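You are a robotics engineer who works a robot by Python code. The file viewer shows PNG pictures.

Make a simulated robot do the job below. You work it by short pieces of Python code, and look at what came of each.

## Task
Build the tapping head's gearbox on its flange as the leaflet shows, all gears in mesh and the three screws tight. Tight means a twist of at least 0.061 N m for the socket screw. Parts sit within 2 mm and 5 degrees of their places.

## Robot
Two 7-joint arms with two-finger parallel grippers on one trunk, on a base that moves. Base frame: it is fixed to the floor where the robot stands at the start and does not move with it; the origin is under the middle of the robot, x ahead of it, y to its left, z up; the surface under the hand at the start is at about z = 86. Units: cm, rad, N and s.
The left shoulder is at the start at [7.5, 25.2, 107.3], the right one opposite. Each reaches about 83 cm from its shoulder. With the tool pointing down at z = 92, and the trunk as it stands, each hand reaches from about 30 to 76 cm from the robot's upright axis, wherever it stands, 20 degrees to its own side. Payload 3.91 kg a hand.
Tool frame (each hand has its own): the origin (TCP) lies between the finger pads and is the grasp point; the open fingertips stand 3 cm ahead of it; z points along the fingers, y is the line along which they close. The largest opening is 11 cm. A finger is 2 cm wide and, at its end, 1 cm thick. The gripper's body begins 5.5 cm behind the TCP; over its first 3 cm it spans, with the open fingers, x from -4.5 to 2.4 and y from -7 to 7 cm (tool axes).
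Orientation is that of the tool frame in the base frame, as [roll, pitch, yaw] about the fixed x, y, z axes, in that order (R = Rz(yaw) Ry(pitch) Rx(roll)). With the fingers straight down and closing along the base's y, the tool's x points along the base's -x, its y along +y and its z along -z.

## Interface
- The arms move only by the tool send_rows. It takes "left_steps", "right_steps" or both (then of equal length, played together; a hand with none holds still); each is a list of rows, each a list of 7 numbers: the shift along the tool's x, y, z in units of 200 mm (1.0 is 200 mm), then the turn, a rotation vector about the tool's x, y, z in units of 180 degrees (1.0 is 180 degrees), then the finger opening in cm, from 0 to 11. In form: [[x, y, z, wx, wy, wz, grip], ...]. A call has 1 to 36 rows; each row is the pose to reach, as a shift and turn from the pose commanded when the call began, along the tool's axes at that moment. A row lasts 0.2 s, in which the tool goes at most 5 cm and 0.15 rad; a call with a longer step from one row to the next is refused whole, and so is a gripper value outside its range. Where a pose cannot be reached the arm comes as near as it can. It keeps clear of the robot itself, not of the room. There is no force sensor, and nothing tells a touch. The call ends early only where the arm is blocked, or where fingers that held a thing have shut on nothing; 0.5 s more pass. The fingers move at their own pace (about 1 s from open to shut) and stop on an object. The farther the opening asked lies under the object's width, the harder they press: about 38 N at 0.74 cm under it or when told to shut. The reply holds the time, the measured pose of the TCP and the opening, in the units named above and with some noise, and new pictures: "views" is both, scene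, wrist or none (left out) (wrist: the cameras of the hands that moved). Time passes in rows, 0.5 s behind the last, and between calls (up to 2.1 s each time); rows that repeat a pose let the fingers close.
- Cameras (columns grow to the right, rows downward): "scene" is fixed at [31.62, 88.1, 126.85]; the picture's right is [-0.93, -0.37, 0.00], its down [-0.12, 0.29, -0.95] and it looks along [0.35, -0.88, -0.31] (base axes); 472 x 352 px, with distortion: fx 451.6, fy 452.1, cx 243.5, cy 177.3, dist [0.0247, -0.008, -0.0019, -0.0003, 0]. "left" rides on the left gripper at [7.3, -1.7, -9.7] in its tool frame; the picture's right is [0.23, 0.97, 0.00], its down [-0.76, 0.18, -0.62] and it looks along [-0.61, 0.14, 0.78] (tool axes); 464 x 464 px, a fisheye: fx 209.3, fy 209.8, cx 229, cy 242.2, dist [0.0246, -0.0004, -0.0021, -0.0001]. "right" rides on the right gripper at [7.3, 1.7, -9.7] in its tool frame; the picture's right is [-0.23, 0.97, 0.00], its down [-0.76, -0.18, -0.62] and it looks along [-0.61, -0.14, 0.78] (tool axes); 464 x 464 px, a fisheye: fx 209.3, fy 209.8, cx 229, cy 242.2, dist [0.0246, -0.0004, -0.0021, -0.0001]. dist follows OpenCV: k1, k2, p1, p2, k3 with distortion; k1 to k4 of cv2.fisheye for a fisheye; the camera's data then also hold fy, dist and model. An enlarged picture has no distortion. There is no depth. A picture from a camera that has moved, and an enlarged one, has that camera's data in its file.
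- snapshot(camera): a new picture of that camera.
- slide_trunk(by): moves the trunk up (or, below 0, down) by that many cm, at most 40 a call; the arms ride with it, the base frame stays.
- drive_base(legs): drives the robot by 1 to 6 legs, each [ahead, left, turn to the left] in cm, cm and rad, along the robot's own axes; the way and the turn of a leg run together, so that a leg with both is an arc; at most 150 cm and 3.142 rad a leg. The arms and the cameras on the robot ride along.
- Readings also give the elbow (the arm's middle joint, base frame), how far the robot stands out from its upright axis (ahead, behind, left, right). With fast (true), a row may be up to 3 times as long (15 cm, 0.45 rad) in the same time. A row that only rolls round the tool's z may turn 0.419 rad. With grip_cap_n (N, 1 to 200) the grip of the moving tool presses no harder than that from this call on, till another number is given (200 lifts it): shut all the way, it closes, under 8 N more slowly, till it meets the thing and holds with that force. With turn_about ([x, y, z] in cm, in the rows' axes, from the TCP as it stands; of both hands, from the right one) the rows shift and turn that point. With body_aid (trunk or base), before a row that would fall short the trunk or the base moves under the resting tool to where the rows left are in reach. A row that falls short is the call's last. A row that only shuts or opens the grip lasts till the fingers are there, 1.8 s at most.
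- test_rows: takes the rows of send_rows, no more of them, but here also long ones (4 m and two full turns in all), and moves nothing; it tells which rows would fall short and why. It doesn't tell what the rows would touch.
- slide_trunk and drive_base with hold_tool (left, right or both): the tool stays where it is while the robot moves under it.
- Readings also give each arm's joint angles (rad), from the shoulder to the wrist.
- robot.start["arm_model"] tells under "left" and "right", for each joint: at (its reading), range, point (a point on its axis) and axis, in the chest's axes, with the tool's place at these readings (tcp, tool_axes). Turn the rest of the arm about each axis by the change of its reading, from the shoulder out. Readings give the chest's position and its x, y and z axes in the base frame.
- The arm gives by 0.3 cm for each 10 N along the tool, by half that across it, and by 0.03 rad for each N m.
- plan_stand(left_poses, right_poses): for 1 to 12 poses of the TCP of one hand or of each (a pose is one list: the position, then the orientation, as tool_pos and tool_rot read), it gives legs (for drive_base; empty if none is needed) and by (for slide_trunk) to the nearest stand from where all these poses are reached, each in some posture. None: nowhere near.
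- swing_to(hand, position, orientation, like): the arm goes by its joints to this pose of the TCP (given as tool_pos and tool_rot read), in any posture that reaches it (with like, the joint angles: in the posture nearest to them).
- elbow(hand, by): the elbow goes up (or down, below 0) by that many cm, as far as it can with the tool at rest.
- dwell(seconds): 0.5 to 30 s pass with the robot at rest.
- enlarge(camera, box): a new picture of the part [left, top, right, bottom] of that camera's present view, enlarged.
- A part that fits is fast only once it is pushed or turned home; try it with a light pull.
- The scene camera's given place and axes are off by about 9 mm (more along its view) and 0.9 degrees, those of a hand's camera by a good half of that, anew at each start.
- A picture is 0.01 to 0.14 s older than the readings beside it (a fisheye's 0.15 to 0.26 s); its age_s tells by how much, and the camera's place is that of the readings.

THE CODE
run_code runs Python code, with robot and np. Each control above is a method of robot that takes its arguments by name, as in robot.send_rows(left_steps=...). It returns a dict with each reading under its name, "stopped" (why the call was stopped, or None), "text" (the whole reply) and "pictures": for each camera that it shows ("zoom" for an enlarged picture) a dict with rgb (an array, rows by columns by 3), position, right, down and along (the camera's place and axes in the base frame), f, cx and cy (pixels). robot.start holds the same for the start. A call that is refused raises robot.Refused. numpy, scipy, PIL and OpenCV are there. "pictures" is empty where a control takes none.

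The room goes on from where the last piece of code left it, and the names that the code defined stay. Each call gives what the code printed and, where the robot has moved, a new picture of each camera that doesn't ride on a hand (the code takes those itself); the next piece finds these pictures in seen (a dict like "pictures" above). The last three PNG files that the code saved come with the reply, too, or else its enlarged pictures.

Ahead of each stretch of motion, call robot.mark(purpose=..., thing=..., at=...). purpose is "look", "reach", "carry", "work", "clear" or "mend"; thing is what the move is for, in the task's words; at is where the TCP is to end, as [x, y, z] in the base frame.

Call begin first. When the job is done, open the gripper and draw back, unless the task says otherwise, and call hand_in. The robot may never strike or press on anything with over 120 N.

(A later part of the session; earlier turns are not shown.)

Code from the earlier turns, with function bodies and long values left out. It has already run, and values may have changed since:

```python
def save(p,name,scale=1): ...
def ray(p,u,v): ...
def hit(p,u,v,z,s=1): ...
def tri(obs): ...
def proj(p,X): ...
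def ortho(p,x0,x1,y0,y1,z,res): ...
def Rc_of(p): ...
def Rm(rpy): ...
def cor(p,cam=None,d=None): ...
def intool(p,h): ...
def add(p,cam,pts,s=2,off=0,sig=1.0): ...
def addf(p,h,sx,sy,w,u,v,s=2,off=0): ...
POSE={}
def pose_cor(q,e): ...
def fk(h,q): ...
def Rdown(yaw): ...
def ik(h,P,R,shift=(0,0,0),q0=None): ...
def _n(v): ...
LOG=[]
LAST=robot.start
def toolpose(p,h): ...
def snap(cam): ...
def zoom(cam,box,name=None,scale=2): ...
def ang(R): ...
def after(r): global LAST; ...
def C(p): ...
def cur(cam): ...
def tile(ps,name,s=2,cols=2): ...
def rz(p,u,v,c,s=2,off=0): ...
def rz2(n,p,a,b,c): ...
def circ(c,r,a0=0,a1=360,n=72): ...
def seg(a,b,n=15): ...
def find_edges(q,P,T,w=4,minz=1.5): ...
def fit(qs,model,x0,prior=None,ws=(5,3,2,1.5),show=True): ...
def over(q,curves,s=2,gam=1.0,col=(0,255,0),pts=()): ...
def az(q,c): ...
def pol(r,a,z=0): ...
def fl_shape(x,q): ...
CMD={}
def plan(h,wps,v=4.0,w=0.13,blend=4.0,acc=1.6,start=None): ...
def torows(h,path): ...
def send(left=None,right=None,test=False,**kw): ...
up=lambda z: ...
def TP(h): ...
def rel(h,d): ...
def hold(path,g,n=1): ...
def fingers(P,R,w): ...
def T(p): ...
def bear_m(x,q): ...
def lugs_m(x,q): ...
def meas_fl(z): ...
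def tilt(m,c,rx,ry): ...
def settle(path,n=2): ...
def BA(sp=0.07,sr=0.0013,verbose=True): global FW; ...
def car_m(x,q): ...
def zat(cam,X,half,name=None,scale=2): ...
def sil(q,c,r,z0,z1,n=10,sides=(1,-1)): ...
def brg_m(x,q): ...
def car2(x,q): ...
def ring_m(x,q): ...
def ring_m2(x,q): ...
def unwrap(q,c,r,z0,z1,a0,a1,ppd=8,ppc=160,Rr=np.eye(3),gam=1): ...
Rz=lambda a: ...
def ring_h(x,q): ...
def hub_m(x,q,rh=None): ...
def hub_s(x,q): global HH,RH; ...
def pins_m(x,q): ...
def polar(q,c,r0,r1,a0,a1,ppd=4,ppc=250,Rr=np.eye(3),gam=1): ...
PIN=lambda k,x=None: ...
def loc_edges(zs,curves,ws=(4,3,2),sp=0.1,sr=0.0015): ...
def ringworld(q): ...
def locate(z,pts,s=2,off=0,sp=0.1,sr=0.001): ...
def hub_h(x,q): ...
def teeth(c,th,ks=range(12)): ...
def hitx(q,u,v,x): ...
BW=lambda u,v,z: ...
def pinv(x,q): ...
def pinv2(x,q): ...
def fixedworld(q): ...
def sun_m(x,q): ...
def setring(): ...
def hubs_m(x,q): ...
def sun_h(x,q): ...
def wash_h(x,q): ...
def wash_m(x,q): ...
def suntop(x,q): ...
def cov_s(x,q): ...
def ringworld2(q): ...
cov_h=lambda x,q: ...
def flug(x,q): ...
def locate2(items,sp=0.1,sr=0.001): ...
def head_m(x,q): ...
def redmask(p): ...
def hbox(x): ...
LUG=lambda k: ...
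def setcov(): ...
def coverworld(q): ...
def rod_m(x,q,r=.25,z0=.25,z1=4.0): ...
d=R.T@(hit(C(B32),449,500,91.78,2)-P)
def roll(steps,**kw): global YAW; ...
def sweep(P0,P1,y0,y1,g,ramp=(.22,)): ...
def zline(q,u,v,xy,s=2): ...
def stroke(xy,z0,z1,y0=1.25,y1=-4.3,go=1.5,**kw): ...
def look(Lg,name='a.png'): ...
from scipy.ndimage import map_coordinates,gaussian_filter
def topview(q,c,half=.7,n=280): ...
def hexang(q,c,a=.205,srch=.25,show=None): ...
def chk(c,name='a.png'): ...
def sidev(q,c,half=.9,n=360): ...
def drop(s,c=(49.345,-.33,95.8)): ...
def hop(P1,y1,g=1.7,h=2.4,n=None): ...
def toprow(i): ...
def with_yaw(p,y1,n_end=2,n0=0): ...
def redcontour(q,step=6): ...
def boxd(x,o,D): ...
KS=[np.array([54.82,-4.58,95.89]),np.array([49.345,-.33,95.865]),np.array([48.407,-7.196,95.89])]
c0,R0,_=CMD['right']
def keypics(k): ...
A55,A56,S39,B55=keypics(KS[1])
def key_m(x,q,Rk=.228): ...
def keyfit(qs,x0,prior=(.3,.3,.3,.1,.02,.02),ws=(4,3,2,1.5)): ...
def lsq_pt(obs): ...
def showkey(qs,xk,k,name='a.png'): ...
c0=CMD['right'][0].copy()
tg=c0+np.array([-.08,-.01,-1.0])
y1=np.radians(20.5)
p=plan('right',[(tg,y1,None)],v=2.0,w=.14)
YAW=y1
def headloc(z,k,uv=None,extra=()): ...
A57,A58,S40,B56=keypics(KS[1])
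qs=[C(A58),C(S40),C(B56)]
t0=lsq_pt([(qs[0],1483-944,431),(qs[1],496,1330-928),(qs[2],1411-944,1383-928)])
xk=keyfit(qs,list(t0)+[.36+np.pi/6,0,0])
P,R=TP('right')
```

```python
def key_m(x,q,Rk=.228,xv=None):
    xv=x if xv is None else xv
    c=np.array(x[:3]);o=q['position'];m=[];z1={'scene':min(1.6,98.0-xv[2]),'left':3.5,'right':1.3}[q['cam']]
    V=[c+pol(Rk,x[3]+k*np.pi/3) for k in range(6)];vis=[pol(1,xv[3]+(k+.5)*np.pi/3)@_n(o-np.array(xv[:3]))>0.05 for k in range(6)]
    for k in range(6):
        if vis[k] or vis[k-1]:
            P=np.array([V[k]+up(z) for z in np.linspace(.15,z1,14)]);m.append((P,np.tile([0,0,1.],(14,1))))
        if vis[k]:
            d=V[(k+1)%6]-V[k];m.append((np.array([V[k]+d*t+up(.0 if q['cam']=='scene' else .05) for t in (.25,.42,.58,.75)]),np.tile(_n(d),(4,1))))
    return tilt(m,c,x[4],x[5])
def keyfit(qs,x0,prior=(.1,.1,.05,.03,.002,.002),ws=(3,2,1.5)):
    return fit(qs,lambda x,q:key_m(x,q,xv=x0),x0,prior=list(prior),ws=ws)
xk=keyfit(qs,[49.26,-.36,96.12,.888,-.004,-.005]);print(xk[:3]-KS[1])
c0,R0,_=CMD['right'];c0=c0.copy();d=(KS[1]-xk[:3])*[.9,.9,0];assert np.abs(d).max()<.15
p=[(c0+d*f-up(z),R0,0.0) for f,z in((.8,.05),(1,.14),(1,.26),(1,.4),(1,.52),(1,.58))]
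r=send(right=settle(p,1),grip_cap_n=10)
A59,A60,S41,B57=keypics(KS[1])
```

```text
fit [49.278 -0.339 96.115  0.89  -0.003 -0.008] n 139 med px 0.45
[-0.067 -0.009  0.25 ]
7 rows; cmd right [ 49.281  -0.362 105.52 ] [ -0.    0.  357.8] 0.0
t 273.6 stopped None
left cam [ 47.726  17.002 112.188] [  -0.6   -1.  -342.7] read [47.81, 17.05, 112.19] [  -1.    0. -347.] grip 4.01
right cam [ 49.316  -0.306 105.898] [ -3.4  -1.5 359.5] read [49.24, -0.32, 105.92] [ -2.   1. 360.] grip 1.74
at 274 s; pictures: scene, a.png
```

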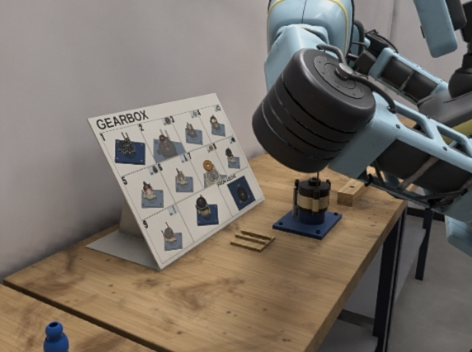

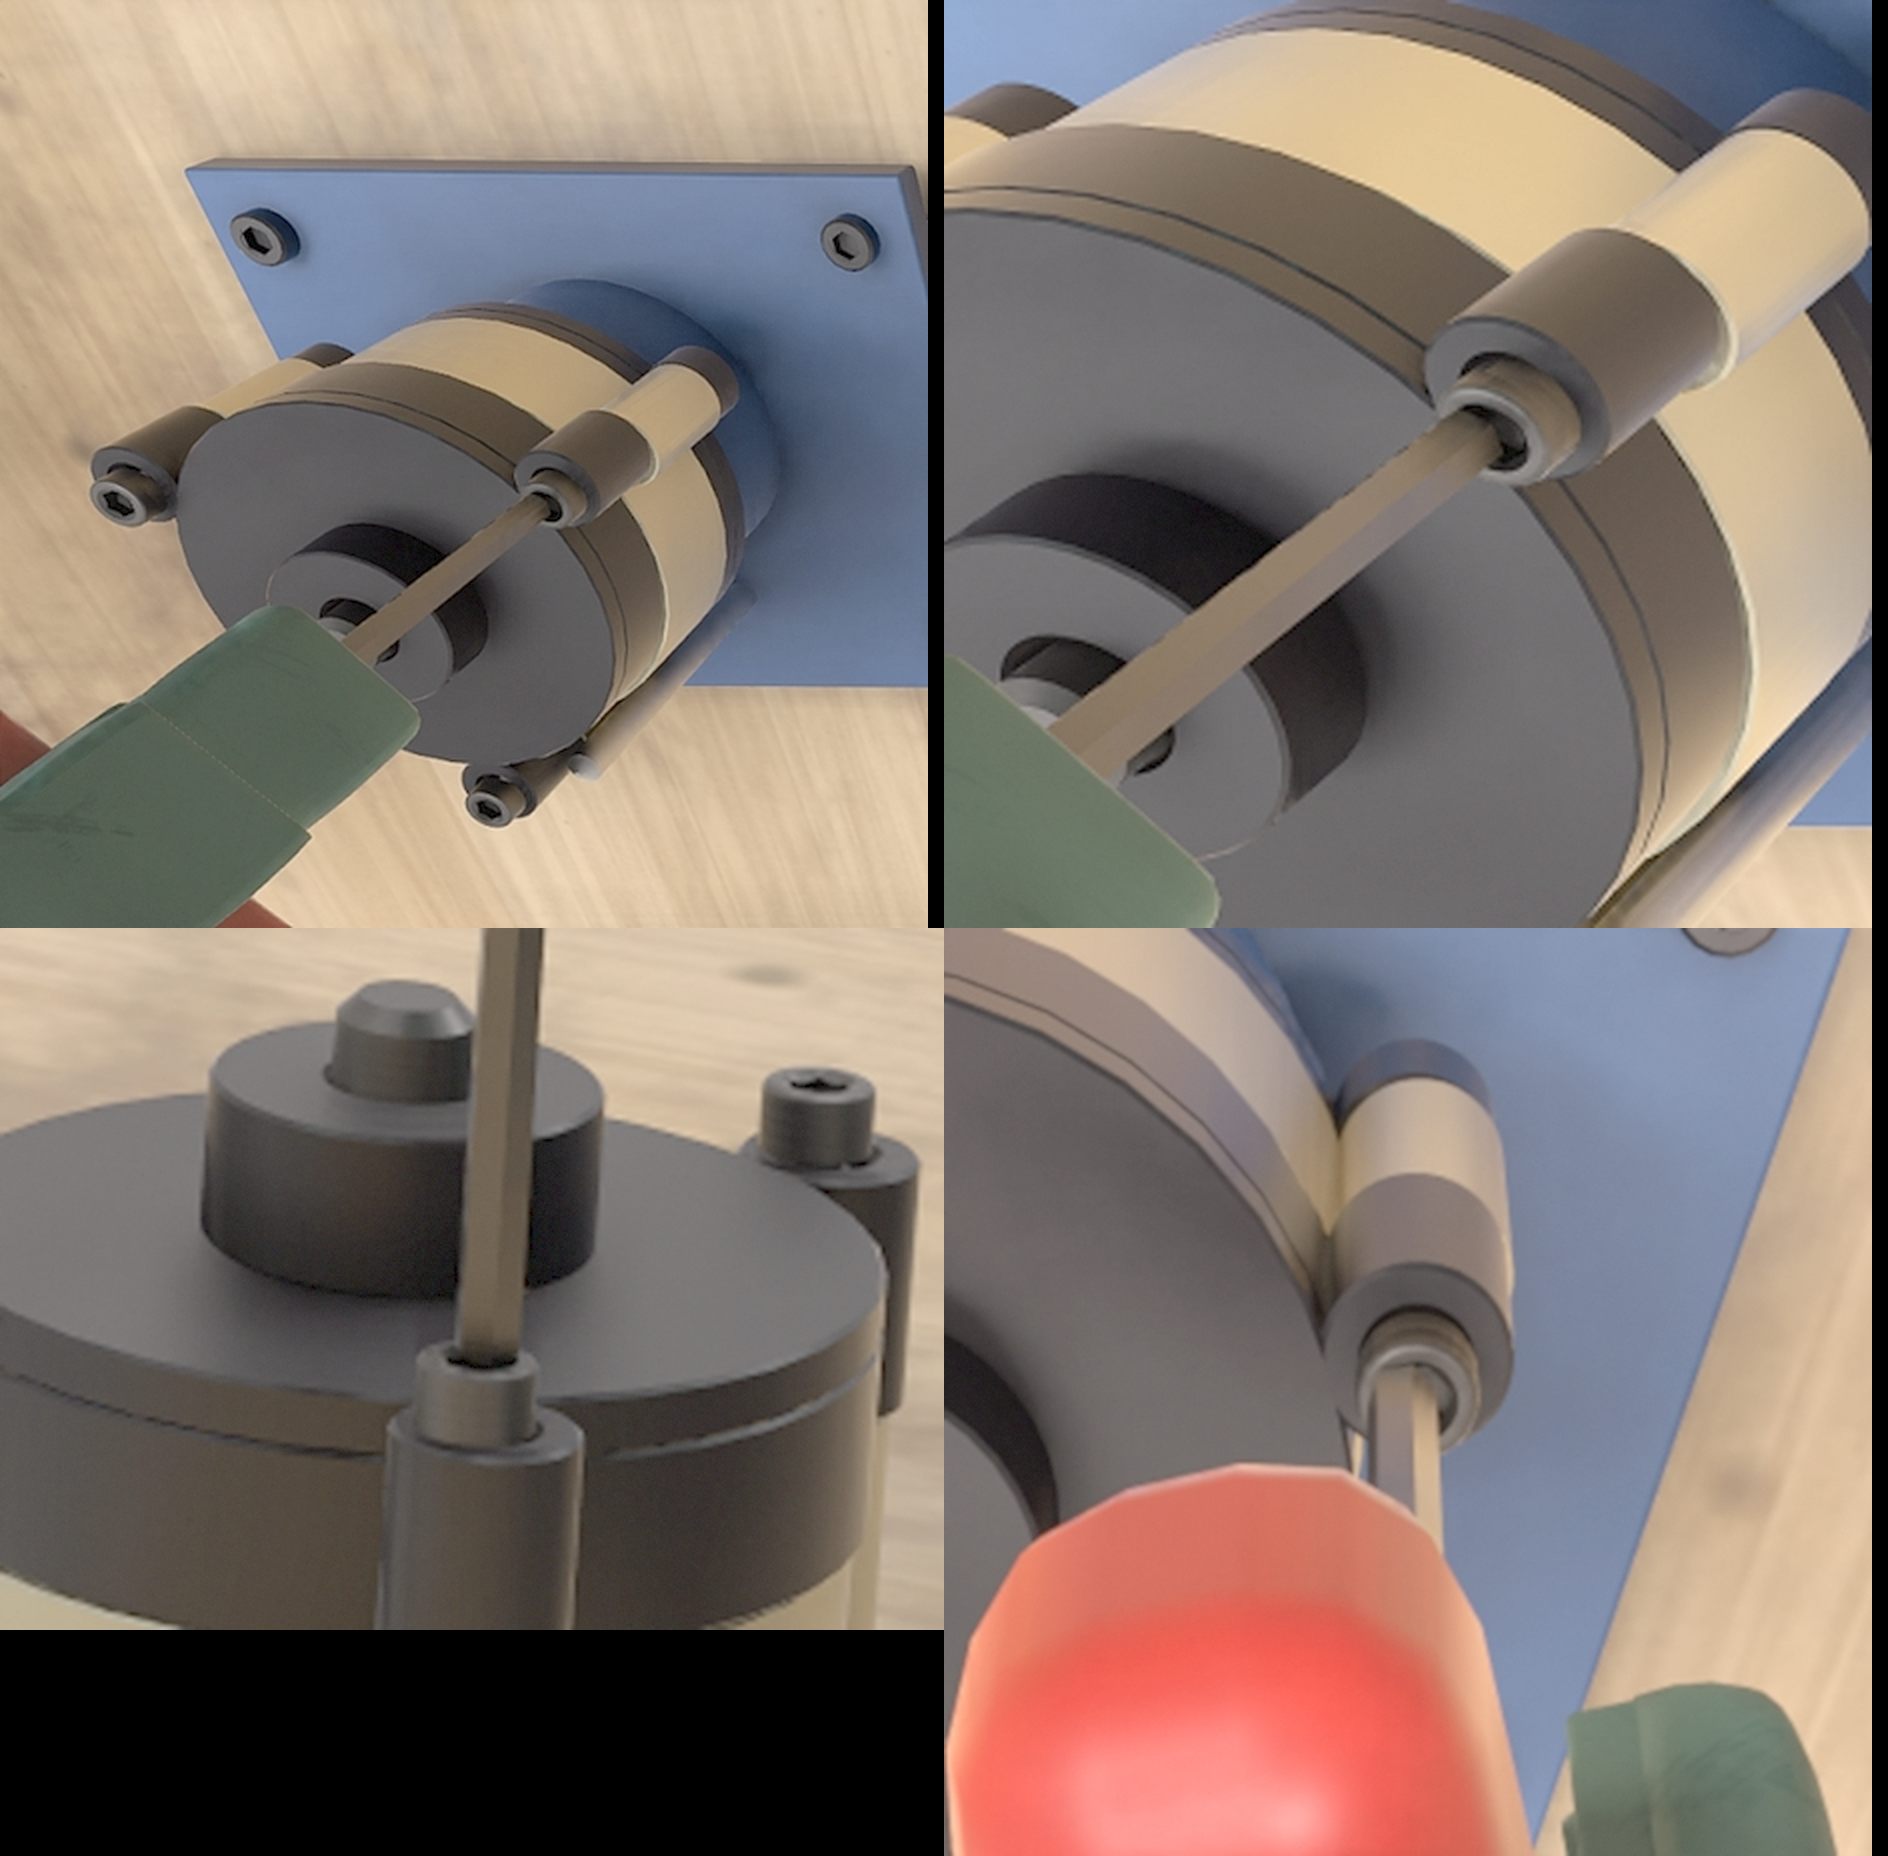

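```python
def head_side(x,q):
    c=np.array(x[:3]);a=az(q,c);m=sil(q,c,.404,-.42,-.1,8)
    if q['cam']!='scene': m+=[circ(c,.275,a+95,a+265,20),circ(c-up(.04),.404,a+50,a+88,6),circ(c-up(.04),.404,a-88,a-50,6)]
    return m
def fixcam(z,k):
    return loc_edges([z],lambda q:head_side(k,q),ws=(3,2,1.5),sp=.1,sr=1e-4)
locate2([(A59,'bMM',(257,239)),(A59,'bMP',(847,244)),(A59,'H2',(115,503)),(A59,'H0',(487,808)),(A60,'H1',(1491-944,436))])
locate2([(B57,'H1',(1419-944,1398-928))])
fixcam(A60,KS[1]);fixcam(B57,KS[1])
hs=fit([C(S41)],head_side,KS[1],prior=[.05,.01,.001],ws=(3,2,1.5))
qs=[C(A60),C(S41),C(B57)]
xk=keyfit(qs,[49.30,-.37,95.87,.888,-.004,-.005]);print(xk[:3]-KS[1])
def crop(q,cv,X,h=130,gam=.6):
    i=over(q,cv,s=6,gam=gam);u,v=((proj(q,X)+.5)*6-.5).astype(int);return i[max(0,v-3*h):v+3*h,max(0,u-3*h):u+3*h]
tile([crop(q,key_m(xk,q)+head_side(KS[1],q),KS[1],100) for q in qs],'a.png',s=1,cols=3)
```

```text
locate [-0.028 -0.029 -0.156] [ 0.474 -0.273 -0.034] [ 0.1 -0.   0.   1.2  0.9 -0.3  0.1  0.4 -0.5 -0.6]
locate [-0.061 -0.085 -0.029] [-0.173  0.146 -0.059] [-0.1 -0.1]
fit [-0.021 -0.076 -0.244  0.    -0.    -0.   ] n 52 med px 0.27
fit [-0.116 -0.098  0.028 -0.     0.    -0.   ] n 51 med px 0.40
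fit [49.382 -0.33  95.865] n 15 med px 0.30
fit [49.322 -0.409 95.821  0.952 -0.005 -0.005] n 118 med px 0.42
[-0.023 -0.079 -0.044]
at 274 s; pictures: a.png
```

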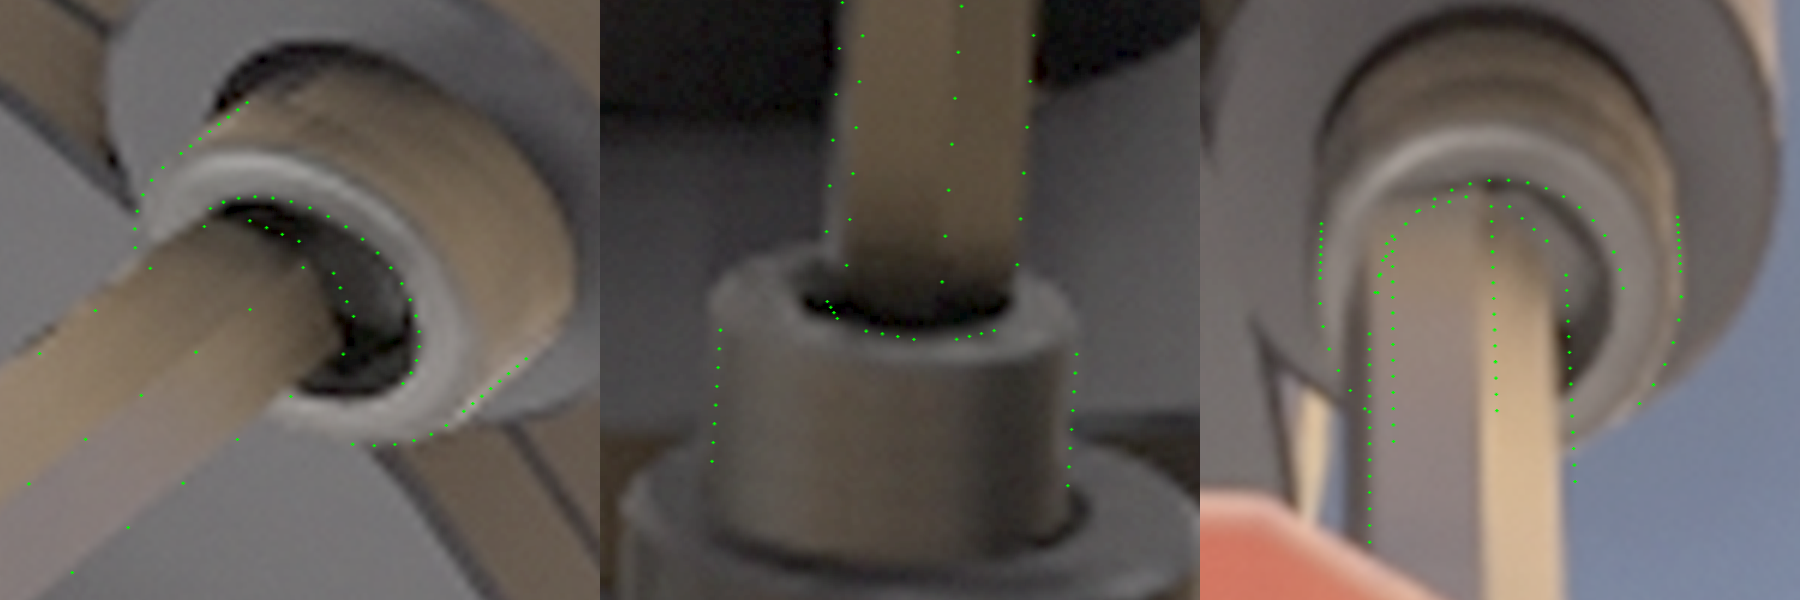

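```python
c0,R0,_=CMD['right'];c0=c0.copy();d=np.array([.04,.10,0])
robot.mark(purpose='mend',thing='hex key',at=(c0+d).tolist())
p=[(c0+d*f+up(z),R0,0.0) for f,z in((0,.25),(.5,.42),(1,.45))]
r=send(right=settle(p,1))
def tipview(k,name='a.png',half=.75):
    zs=[zat('left',k+up(.4),2.0),zat('scene',k+up(.3),2.9),zat('right',k+up(.2),2)];out=[]
    for z in zs:
        q=C(z);o=q['position'];v=_n(k-o);e=_n(np.cross(v,[0,0,1.]));u=np.cross(e,v);n=600
        g=np.linspace(-half,half,n);U,V=np.meshgrid(g,g[::-1]);W=k+U.ravel()[:,None]*e+V.ravel()[:,None]*u;uv=proj(q,W)
        im=np.stack([map_coordinates(q['rgb'][...,j].astype(float),[uv[:,1],uv[:,0]],order=3,mode='nearest') for j in range(3)],1).reshape(n,n,3)
        im=np.clip(im,0,255);out.append((255*(im/max(np.percentile(im,99.5),1)).clip(0,1)**.6).astype(np.uint8));print(z['cam'],'right dir',e[:2].round(2))
    tile(out,name,s=1,cols=3);return zs
Z=tipview(KS[1])
```

```text
4 rows; cmd right [ 49.321  -0.262 105.97 ] [ -0.    0.  357.8] 0.0
t 274.6 stopped None
left cam [ 47.773  17.002 112.186] [  -0.6   -0.7 -342.6] read [47.85, 17.06, 112.19] [   0.    2. -347.] grip 4.01
right cam [ 49.361  -0.22  105.988] [ -1.7   0.1 359.5] read [49.43, -0.22, 105.97] [ -1.   2. 360.] grip 1.74
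left right dir [-0.91 -0.42]
scene right dir [-0.98 -0.2 ]
right right dir [ 0.13 -0.99]
at 275 s; pictures: scene, a.png
```

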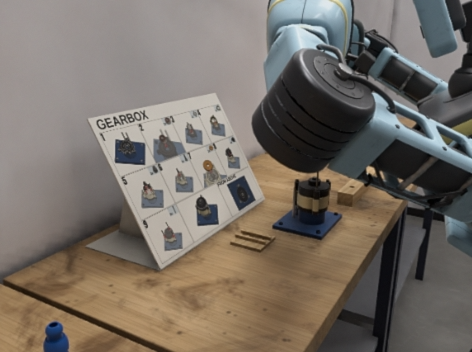

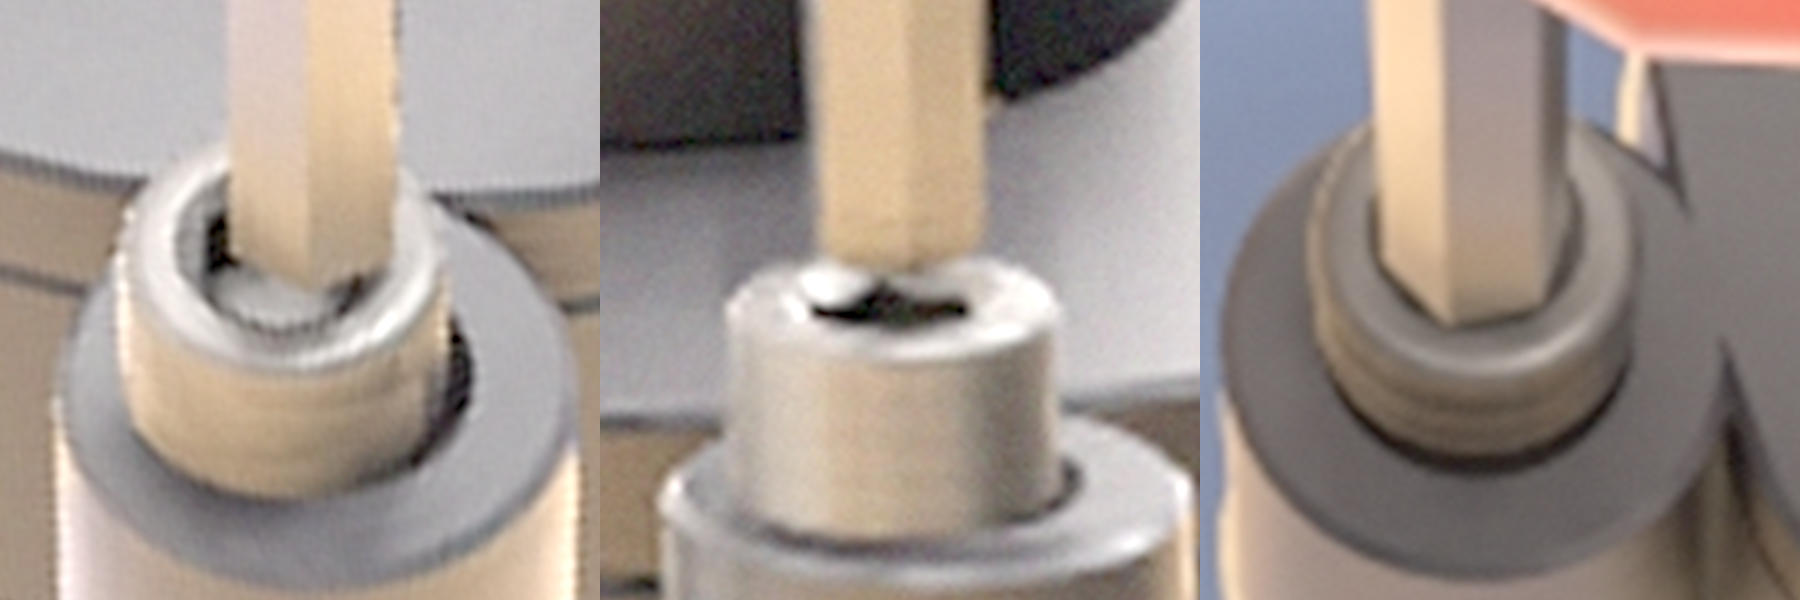

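```python
print([{k:v for k,v in z.items() if 'age' in k} for z in Z])
for c in('left','right','scene'):
    rr=robot.snapshot(camera=c);print(c,rr['time'] if 'time' in rr else None,{k:v for k,v in rr['pictures'][c].items() if 'age' in k})
Z=tipview(KS[1])
```

```text
[{'age_s': 0.231}, {'age_s': 0.093}, {'age_s': 0.181}]
left None {'age_s': 0.231}
right None {'age_s': 0.181}
scene None {'age_s': 0.093}
left right dir [-0.91 -0.42]
scene right dir [-0.98 -0.2 ]
right right dir [ 0.13 -0.99]
at 275 s; pictures: a.png
```

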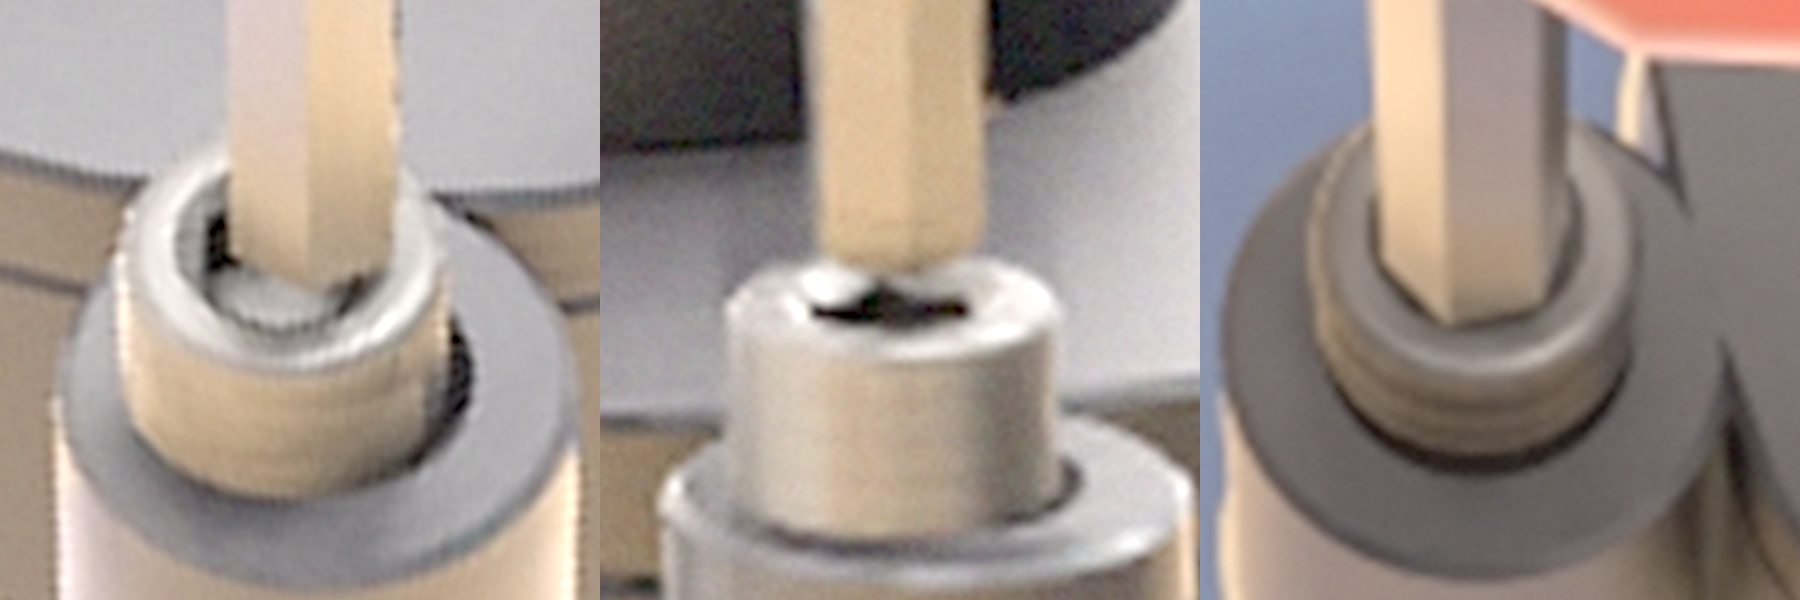

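```python
r=robot.dwell(seconds=0.5);after(r)
Z=tipview(KS[1])
```

```text
t 275.1 stopped None
left cam [ 47.774  17.001 112.186] [  -0.7   -0.7 -342.8] read [47.85, 17.05, 112.19] [   0.    2. -347.] grip 4.01
right cam [ 49.364  -0.219 105.991] [ -1.8  -0.3 359.7] read [49.43, -0.22, 105.97] [ -1.   2. 360.] grip 1.74
left right dir [-0.91 -0.42]
scene right dir [-0.98 -0.2 ]
right right dir [ 0.13 -0.99]
at 275 s; pictures: scene, a.png
```

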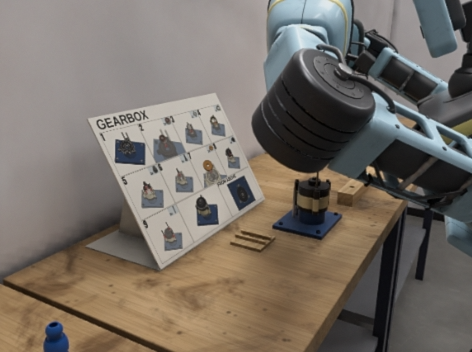

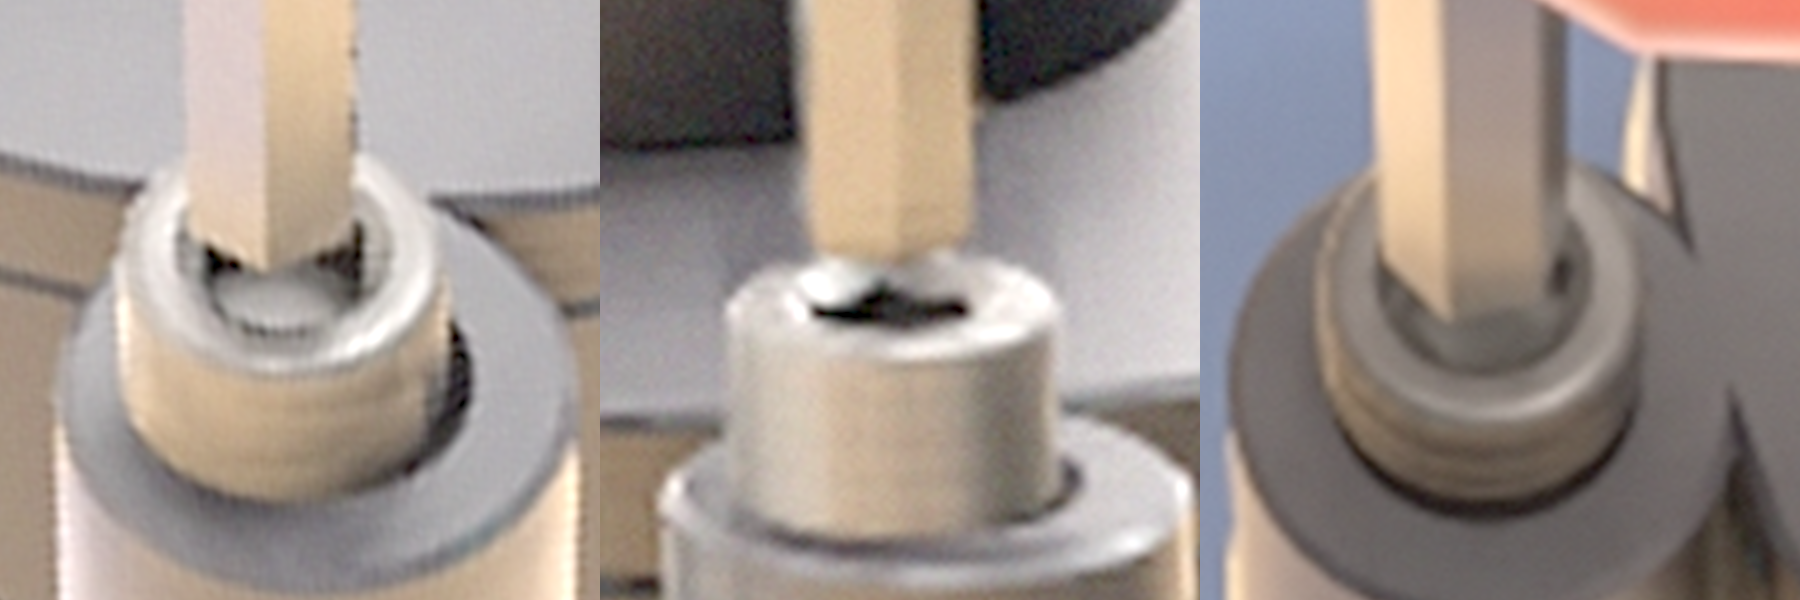

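```python
c0,R0,_=CMD['right'];c0=c0.copy();d=np.array([.0,-.015,0])
robot.mark(purpose='work',thing='third screw',at=(c0-up(.37)).tolist())
p=[(c0+d-up(z),R0,0.0) for z in(.07,.15,.23,.31,.37)]
r=send(right=settle(p,2))
Z=tipview(KS[1])
```

```text
7 rows; cmd right [ 49.321  -0.277 105.6  ] [ -0.    0.  357.8] 0.0
t 276.6 stopped None
left cam [ 47.772  17.011 112.175] [  -0.7   -0.5 -342.7] read [47.85, 17.06, 112.18] [   0.    2. -347.] grip 4.01
right cam [ 49.31   -0.358 105.858] [ -4.1  -2.9 358.7] read [49.25, -0.24, 105.72] [ -3.  -3. 361.] grip 1.74
left right dir [-0.91 -0.42]
scene right dir [-0.98 -0.2 ]
right right dir [ 0.14 -0.99]
at 277 s; pictures: scene, a.png
```

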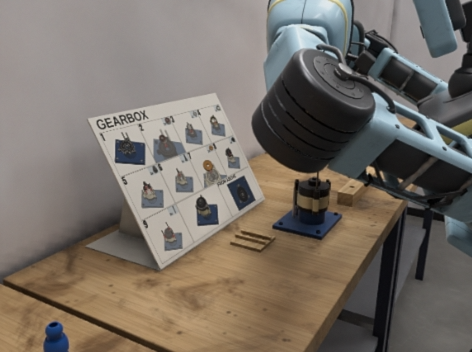

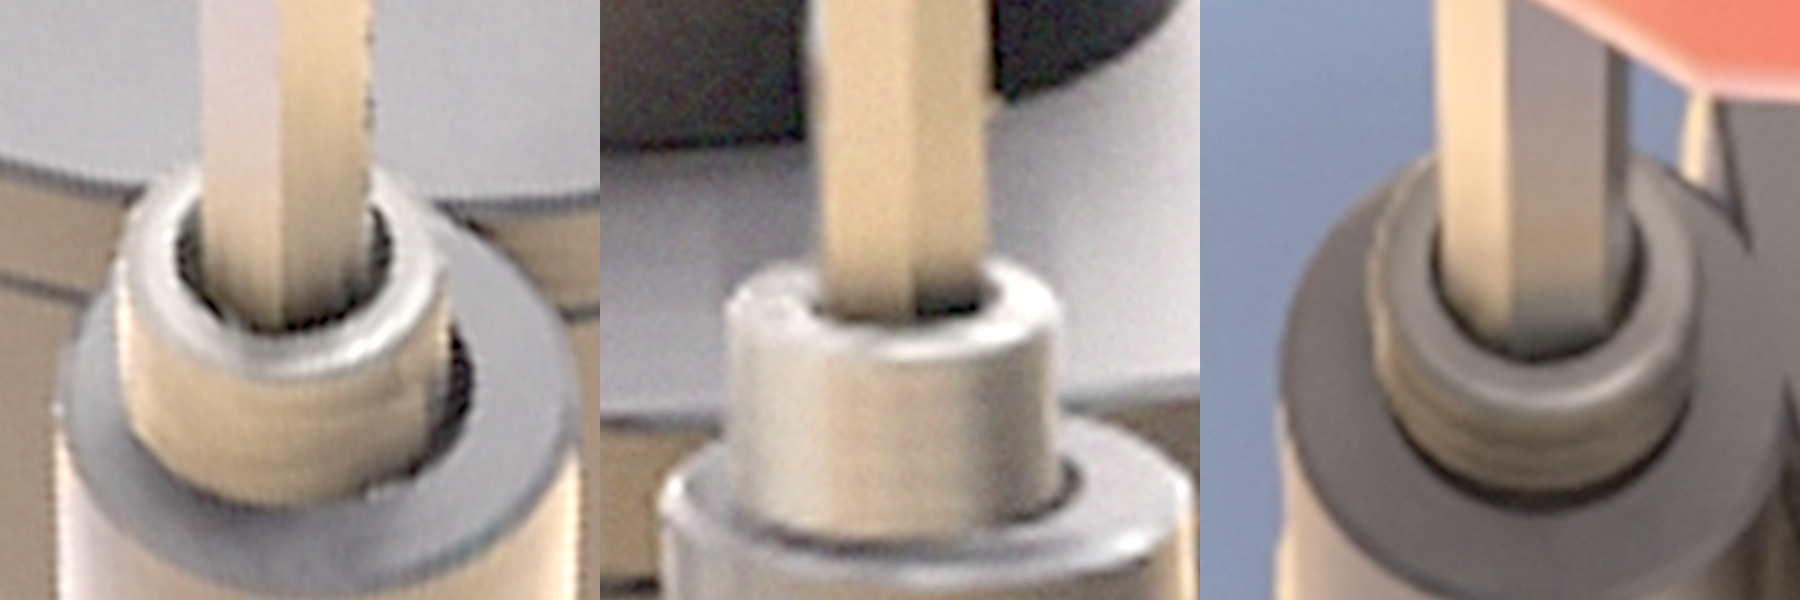

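```python
import io,contextlib
HB0=zoom('right',[110,130,350,370])
def feel(maxang,step=.2,thr=1.84,dz=0.0):
    y0=YAW
    while y0-YAW<maxang-1e-6:
        with contextlib.redirect_stdout(io.StringIO()):
            r=roll([(CMD['right'][0]-up(step*.0127),YAW-step,0.0)])
        print('t %.1f turned %.2f read yaw %.3f grip %.2f z %.2f'%(r['time'],y0-YAW,ang(Rm(r['right_tool_rot']))[2],r['right_grip_width'],r['right_tool_pos'][2]),r['stopped'])
        if r['stopped'] or r['right_grip_width']>thr: break
    return r
c0=CMD['right'][0].copy()
r=roll([(c0-up(.06),YAW-.03,0.0),(c0-up(.12),YAW-.15,0.0)],grip_cap_n=7)
if r['right_grip_width']<1.84: r=feel(1.0)
Z=tipview(KS[1]);HB1=zoom('right',[110,130,350,370]);tile([HB0,HB1],'b.png')
```

```text
2 rows; cmd [ 49.321  -0.277 105.48 ] yaw 0.208 0.0 q [2.641, 0.264, -1.592, 1.82, -1.056, 1.564, -1.798]
t 277.4 stopped None
left cam [ 47.763  17.012 112.165] [  -0.6   -0.6 -342.6] read [47.85, 17.06, 112.17] [   0.    2. -347.] grip 4.01
right cam [ 49.303  -0.318 105.706] [ -5.3  -2.  206.6] read [49.21, -0.25, 105.72] [ -4.   1. 208.] grip 1.75
t 278.0 turned 0.20 read yaw 0.011 grip 1.75 z 105.70 None
t 278.6 turned 0.40 read yaw -0.196 grip 1.75 z 105.39 None
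t 279.2 turned 0.60 read yaw -0.390 grip 1.75 z 105.49 None
t 279.8 turned 0.80 read yaw -0.590 grip 1.75 z 105.49 None
t 280.3 turned 1.00 read yaw -0.794 grip 1.75 z 105.48 None
left right dir [-0.91 -0.41]
scene right dir [-0.98 -0.2 ]
right right dir [-0.85 -0.53]
at 280 s; pictures: scene, a.png, b.png
```

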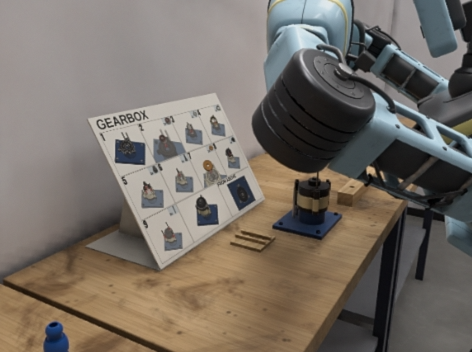

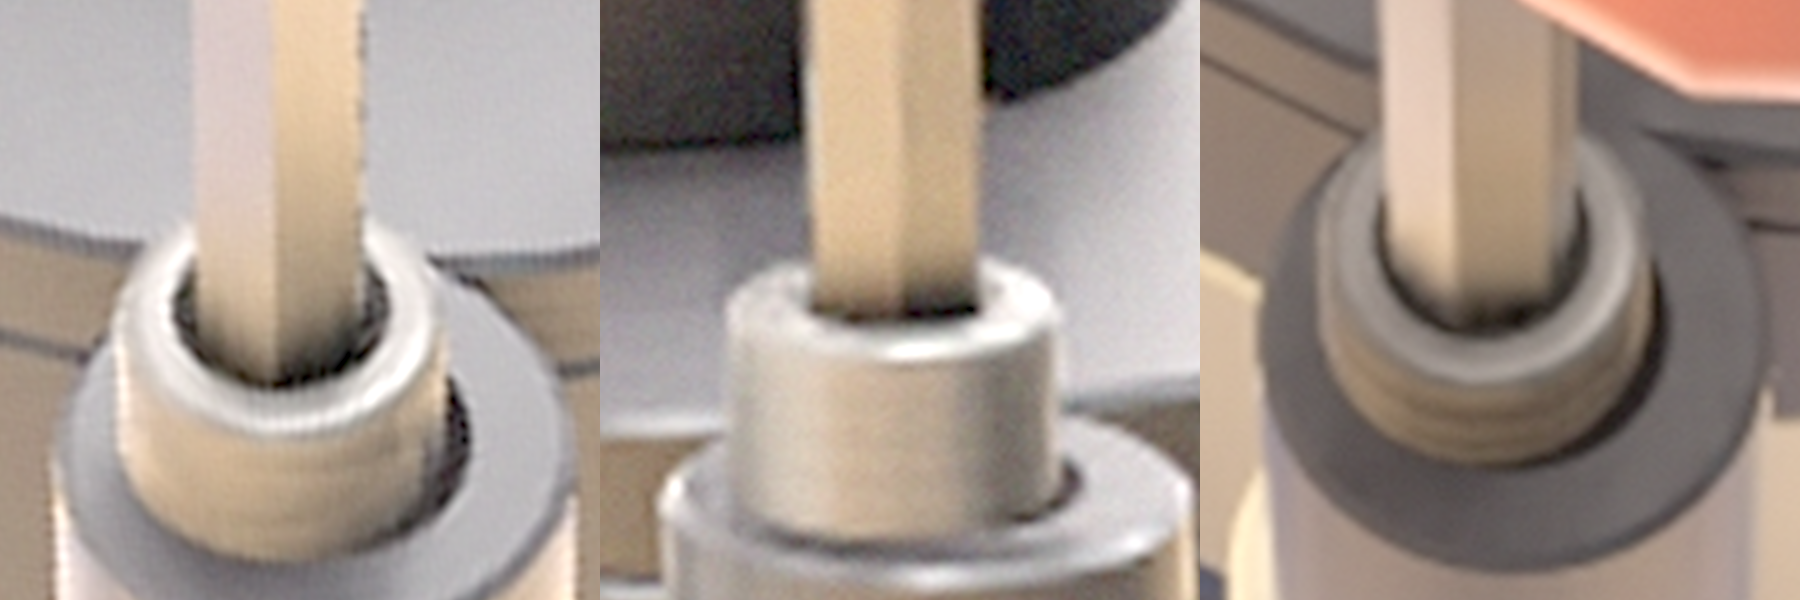

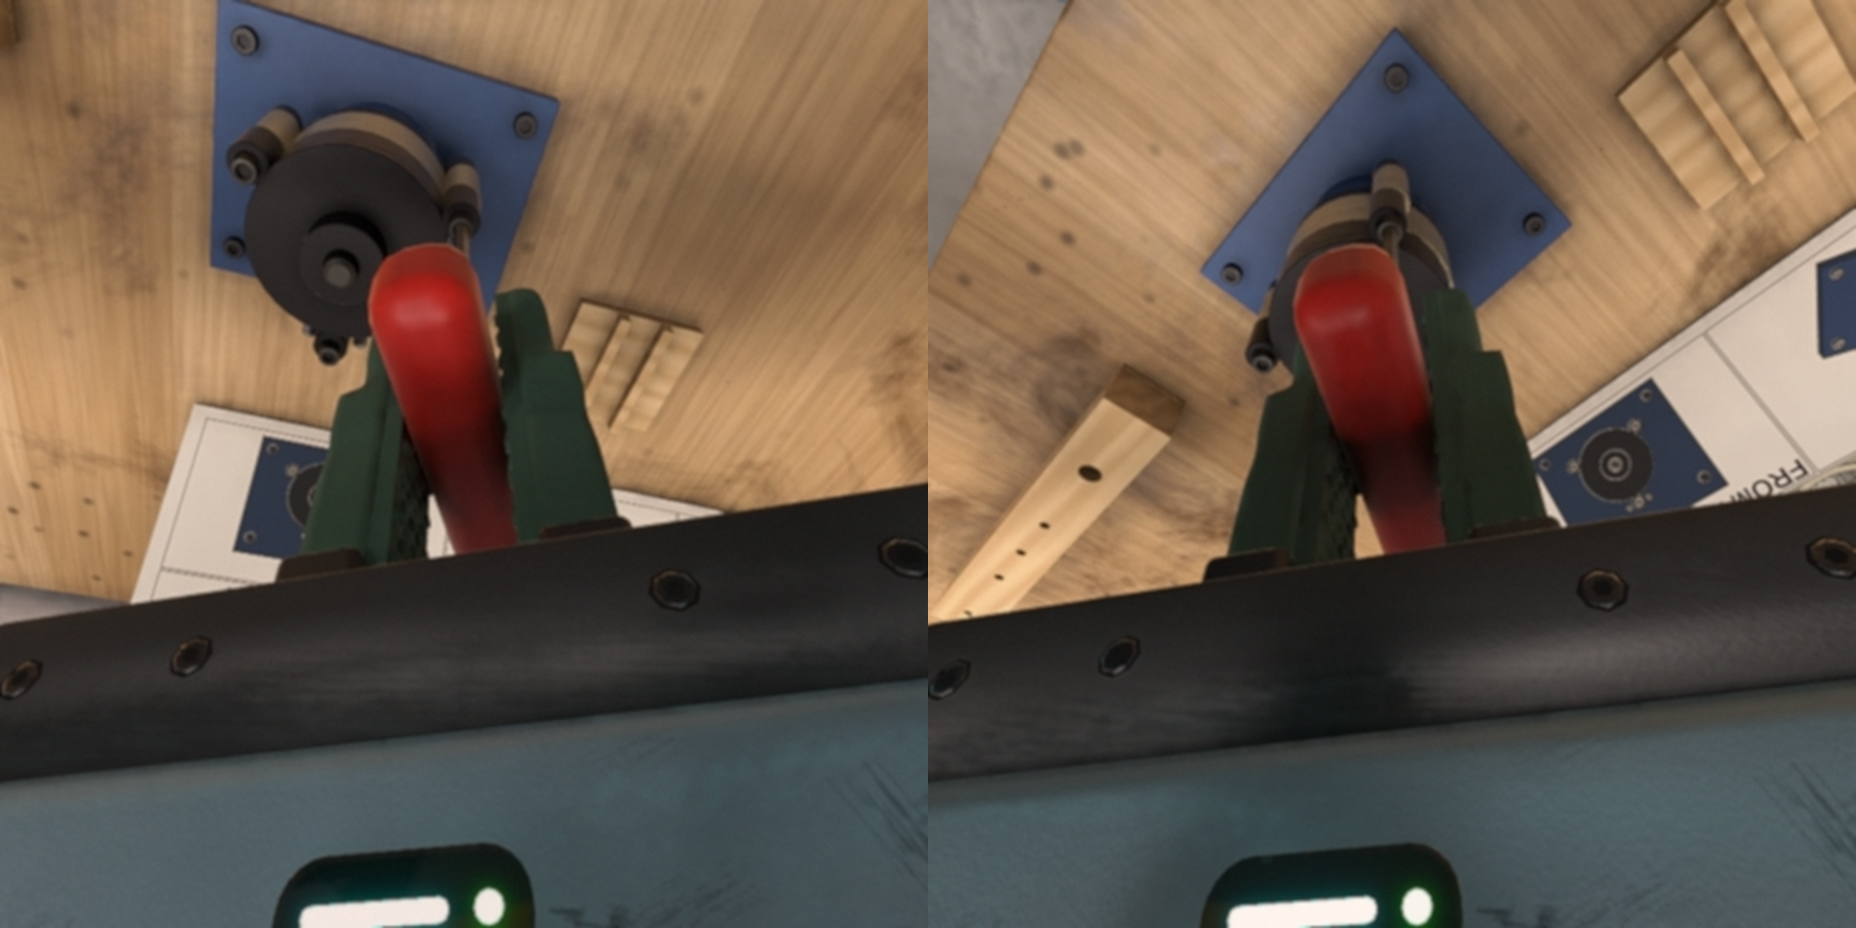

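```python
print([(l[1],l[2].round(2),l[4]) for l in LOG if l[0]=='left'][-7:])
for n in (2,4,6,8): print(n,robot.test_rows(right_steps=[[0,0,0,0,0,0.2*k/np.pi,0.0] for k in range(1,n+1)])['text'])
a=cur('left');b=cur('right')
Pl_,Rl_=TP('left');Pr_,Rr_=TP('right')
print(C(b)['position'],C(a)['position'])
tile([over(C(a),[],gam=.7,pts=[C(b)['position']]),over(C(b),[],gam=.7,pts=[Pl_])],'a.png',s=1)
```

```text
[(276.6, array([ 47.77,  17.01, 112.17]), array([ 47.85,  17.06, 112.18])), (277.4, array([ 47.76,  17.01, 112.17]), array([ 47.85,  17.06, 112.17])), (278.0, array([ 47.74,  17.  , 112.19]), array([ 47.81,  17.06, 112.19])), (278.6, array([ 47.75,  17.01, 112.18]), array([ 47.83,  17.06, 112.19])), (279.2, array([ 47.76,  17.  , 112.18]), array([ 47.84,  17.05, 112.19])), (279.8, array([ 47.75,  17.  , 112.19]), array([ 47.84,  17.05, 112.19])), (280.3, array([ 47.83,  17.04, 112.02]), array([ 47.87,  17.05, 112.17]))]
2 every row is in reach
4 every row is in reach
6 every row is in reach
8 every row is in reach
[ 45.237   6.314 115.651] [ 40.936  18.307 120.983]
at 280 s; pictures: scene, a.png
```

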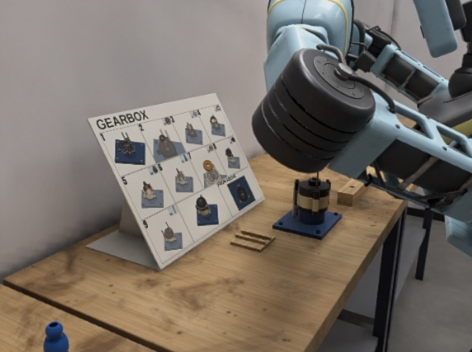

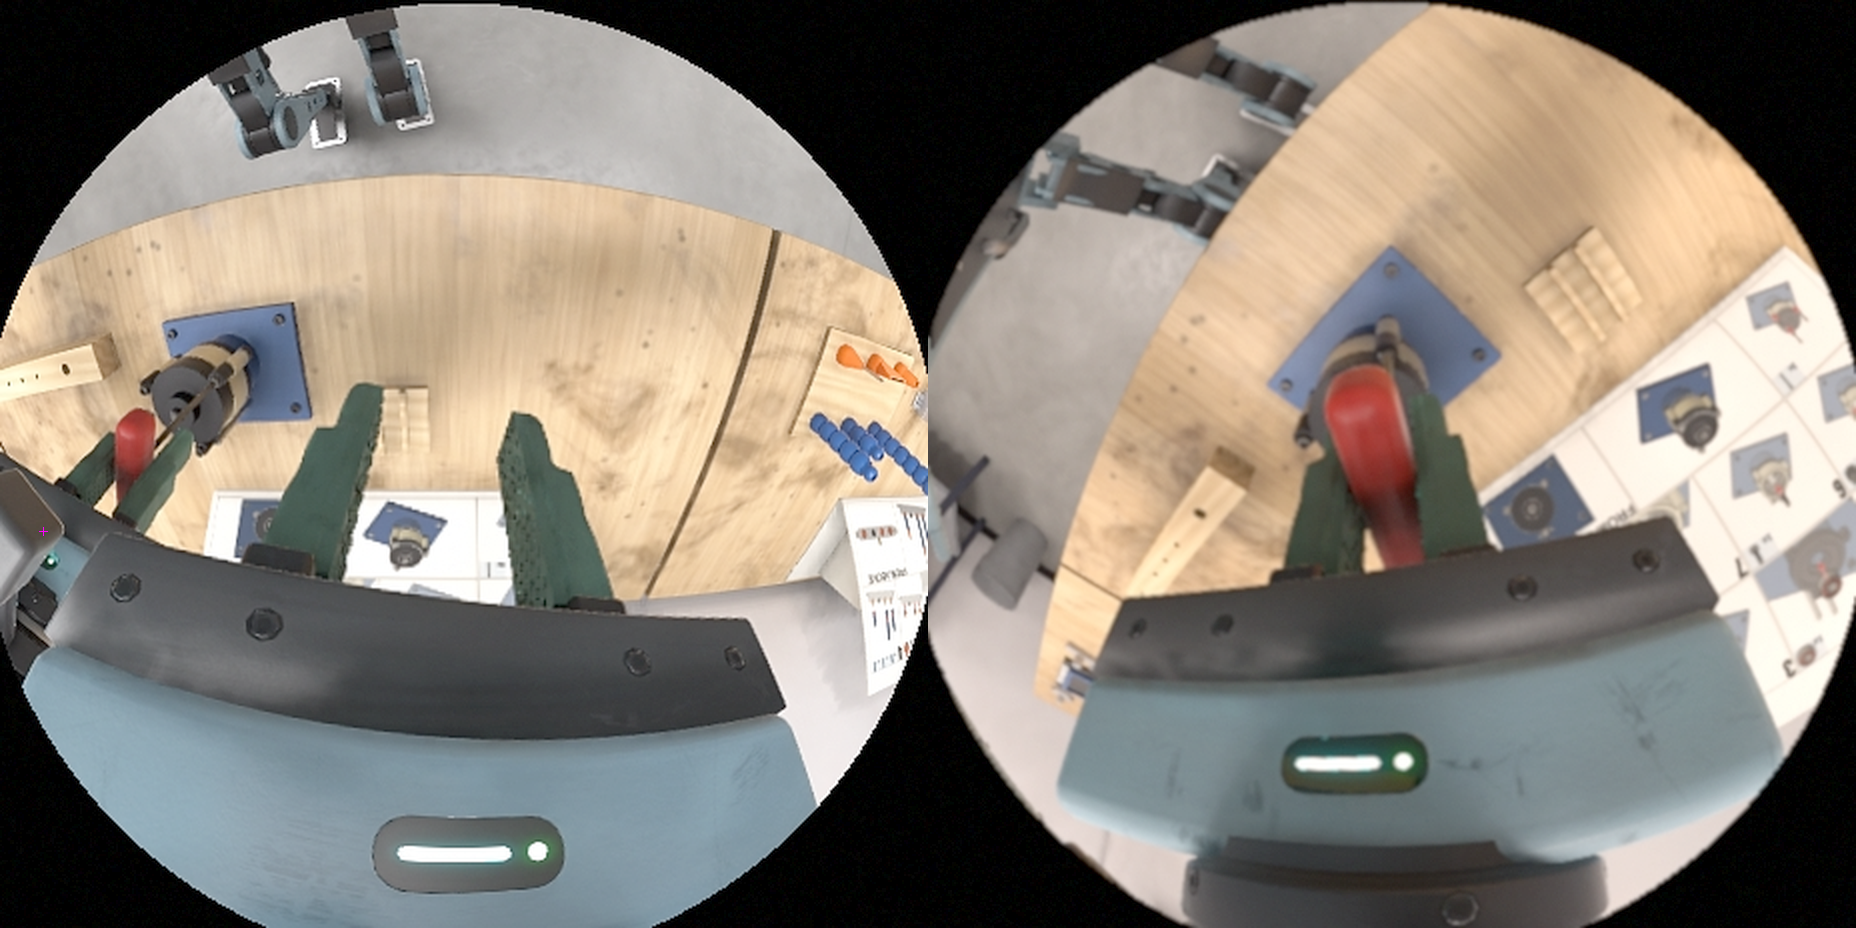

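```python
cl=CMD['left'][0].copy();pl=plan('left',[(cl+[0,3.5,2.0],None,None)],v=2.0)
c0,R0,_=CMD['right'];n=len(pl);pr=[(c0.copy(),R0@Rz(.2*(i+1)/n),0.0) for i in range(n)]
r=send(left=pl,right=pr);YAW-=.2
if r['right_grip_width']<1.84: r=feel(2.0,step=.25)
Z=tipview(KS[1]);HB1=zoom('right',[110,130,350,370]);tile([HB0,HB1],'b.png')
```

```text
4 rows; cmd left [ 48.   20.5 114. ] [  -0.    0. -350.] 4.0
4 rows; cmd right [ 49.321  -0.277 105.467] [   0.     0.  -992.2] 0.0
t 281.5 stopped None
left cam [ 47.962  20.685 114.141] [  -1.7   -2.6 -353. ] read [48.01, 20.51, 114.16] [  -2.    2. -353.] grip 4.01
right cam [ 49.381  -0.347 105.644] [  -1.     1.  -990.5] read [49.42, -0.27, 105.58] [  -1.    1. -990.] grip 1.77
t 282.4 turned 0.25 read yaw -1.241 grip 1.84 z 105.60 None
t 283.3 turned 0.50 read yaw -1.496 grip 2.05 z 105.60 None
left right dir [-0.94 -0.35]
scene right dir [-0.98 -0.2 ]
right right dir [-0.99  0.15]
at 283 s; pictures: scene, a.png, b.png
```

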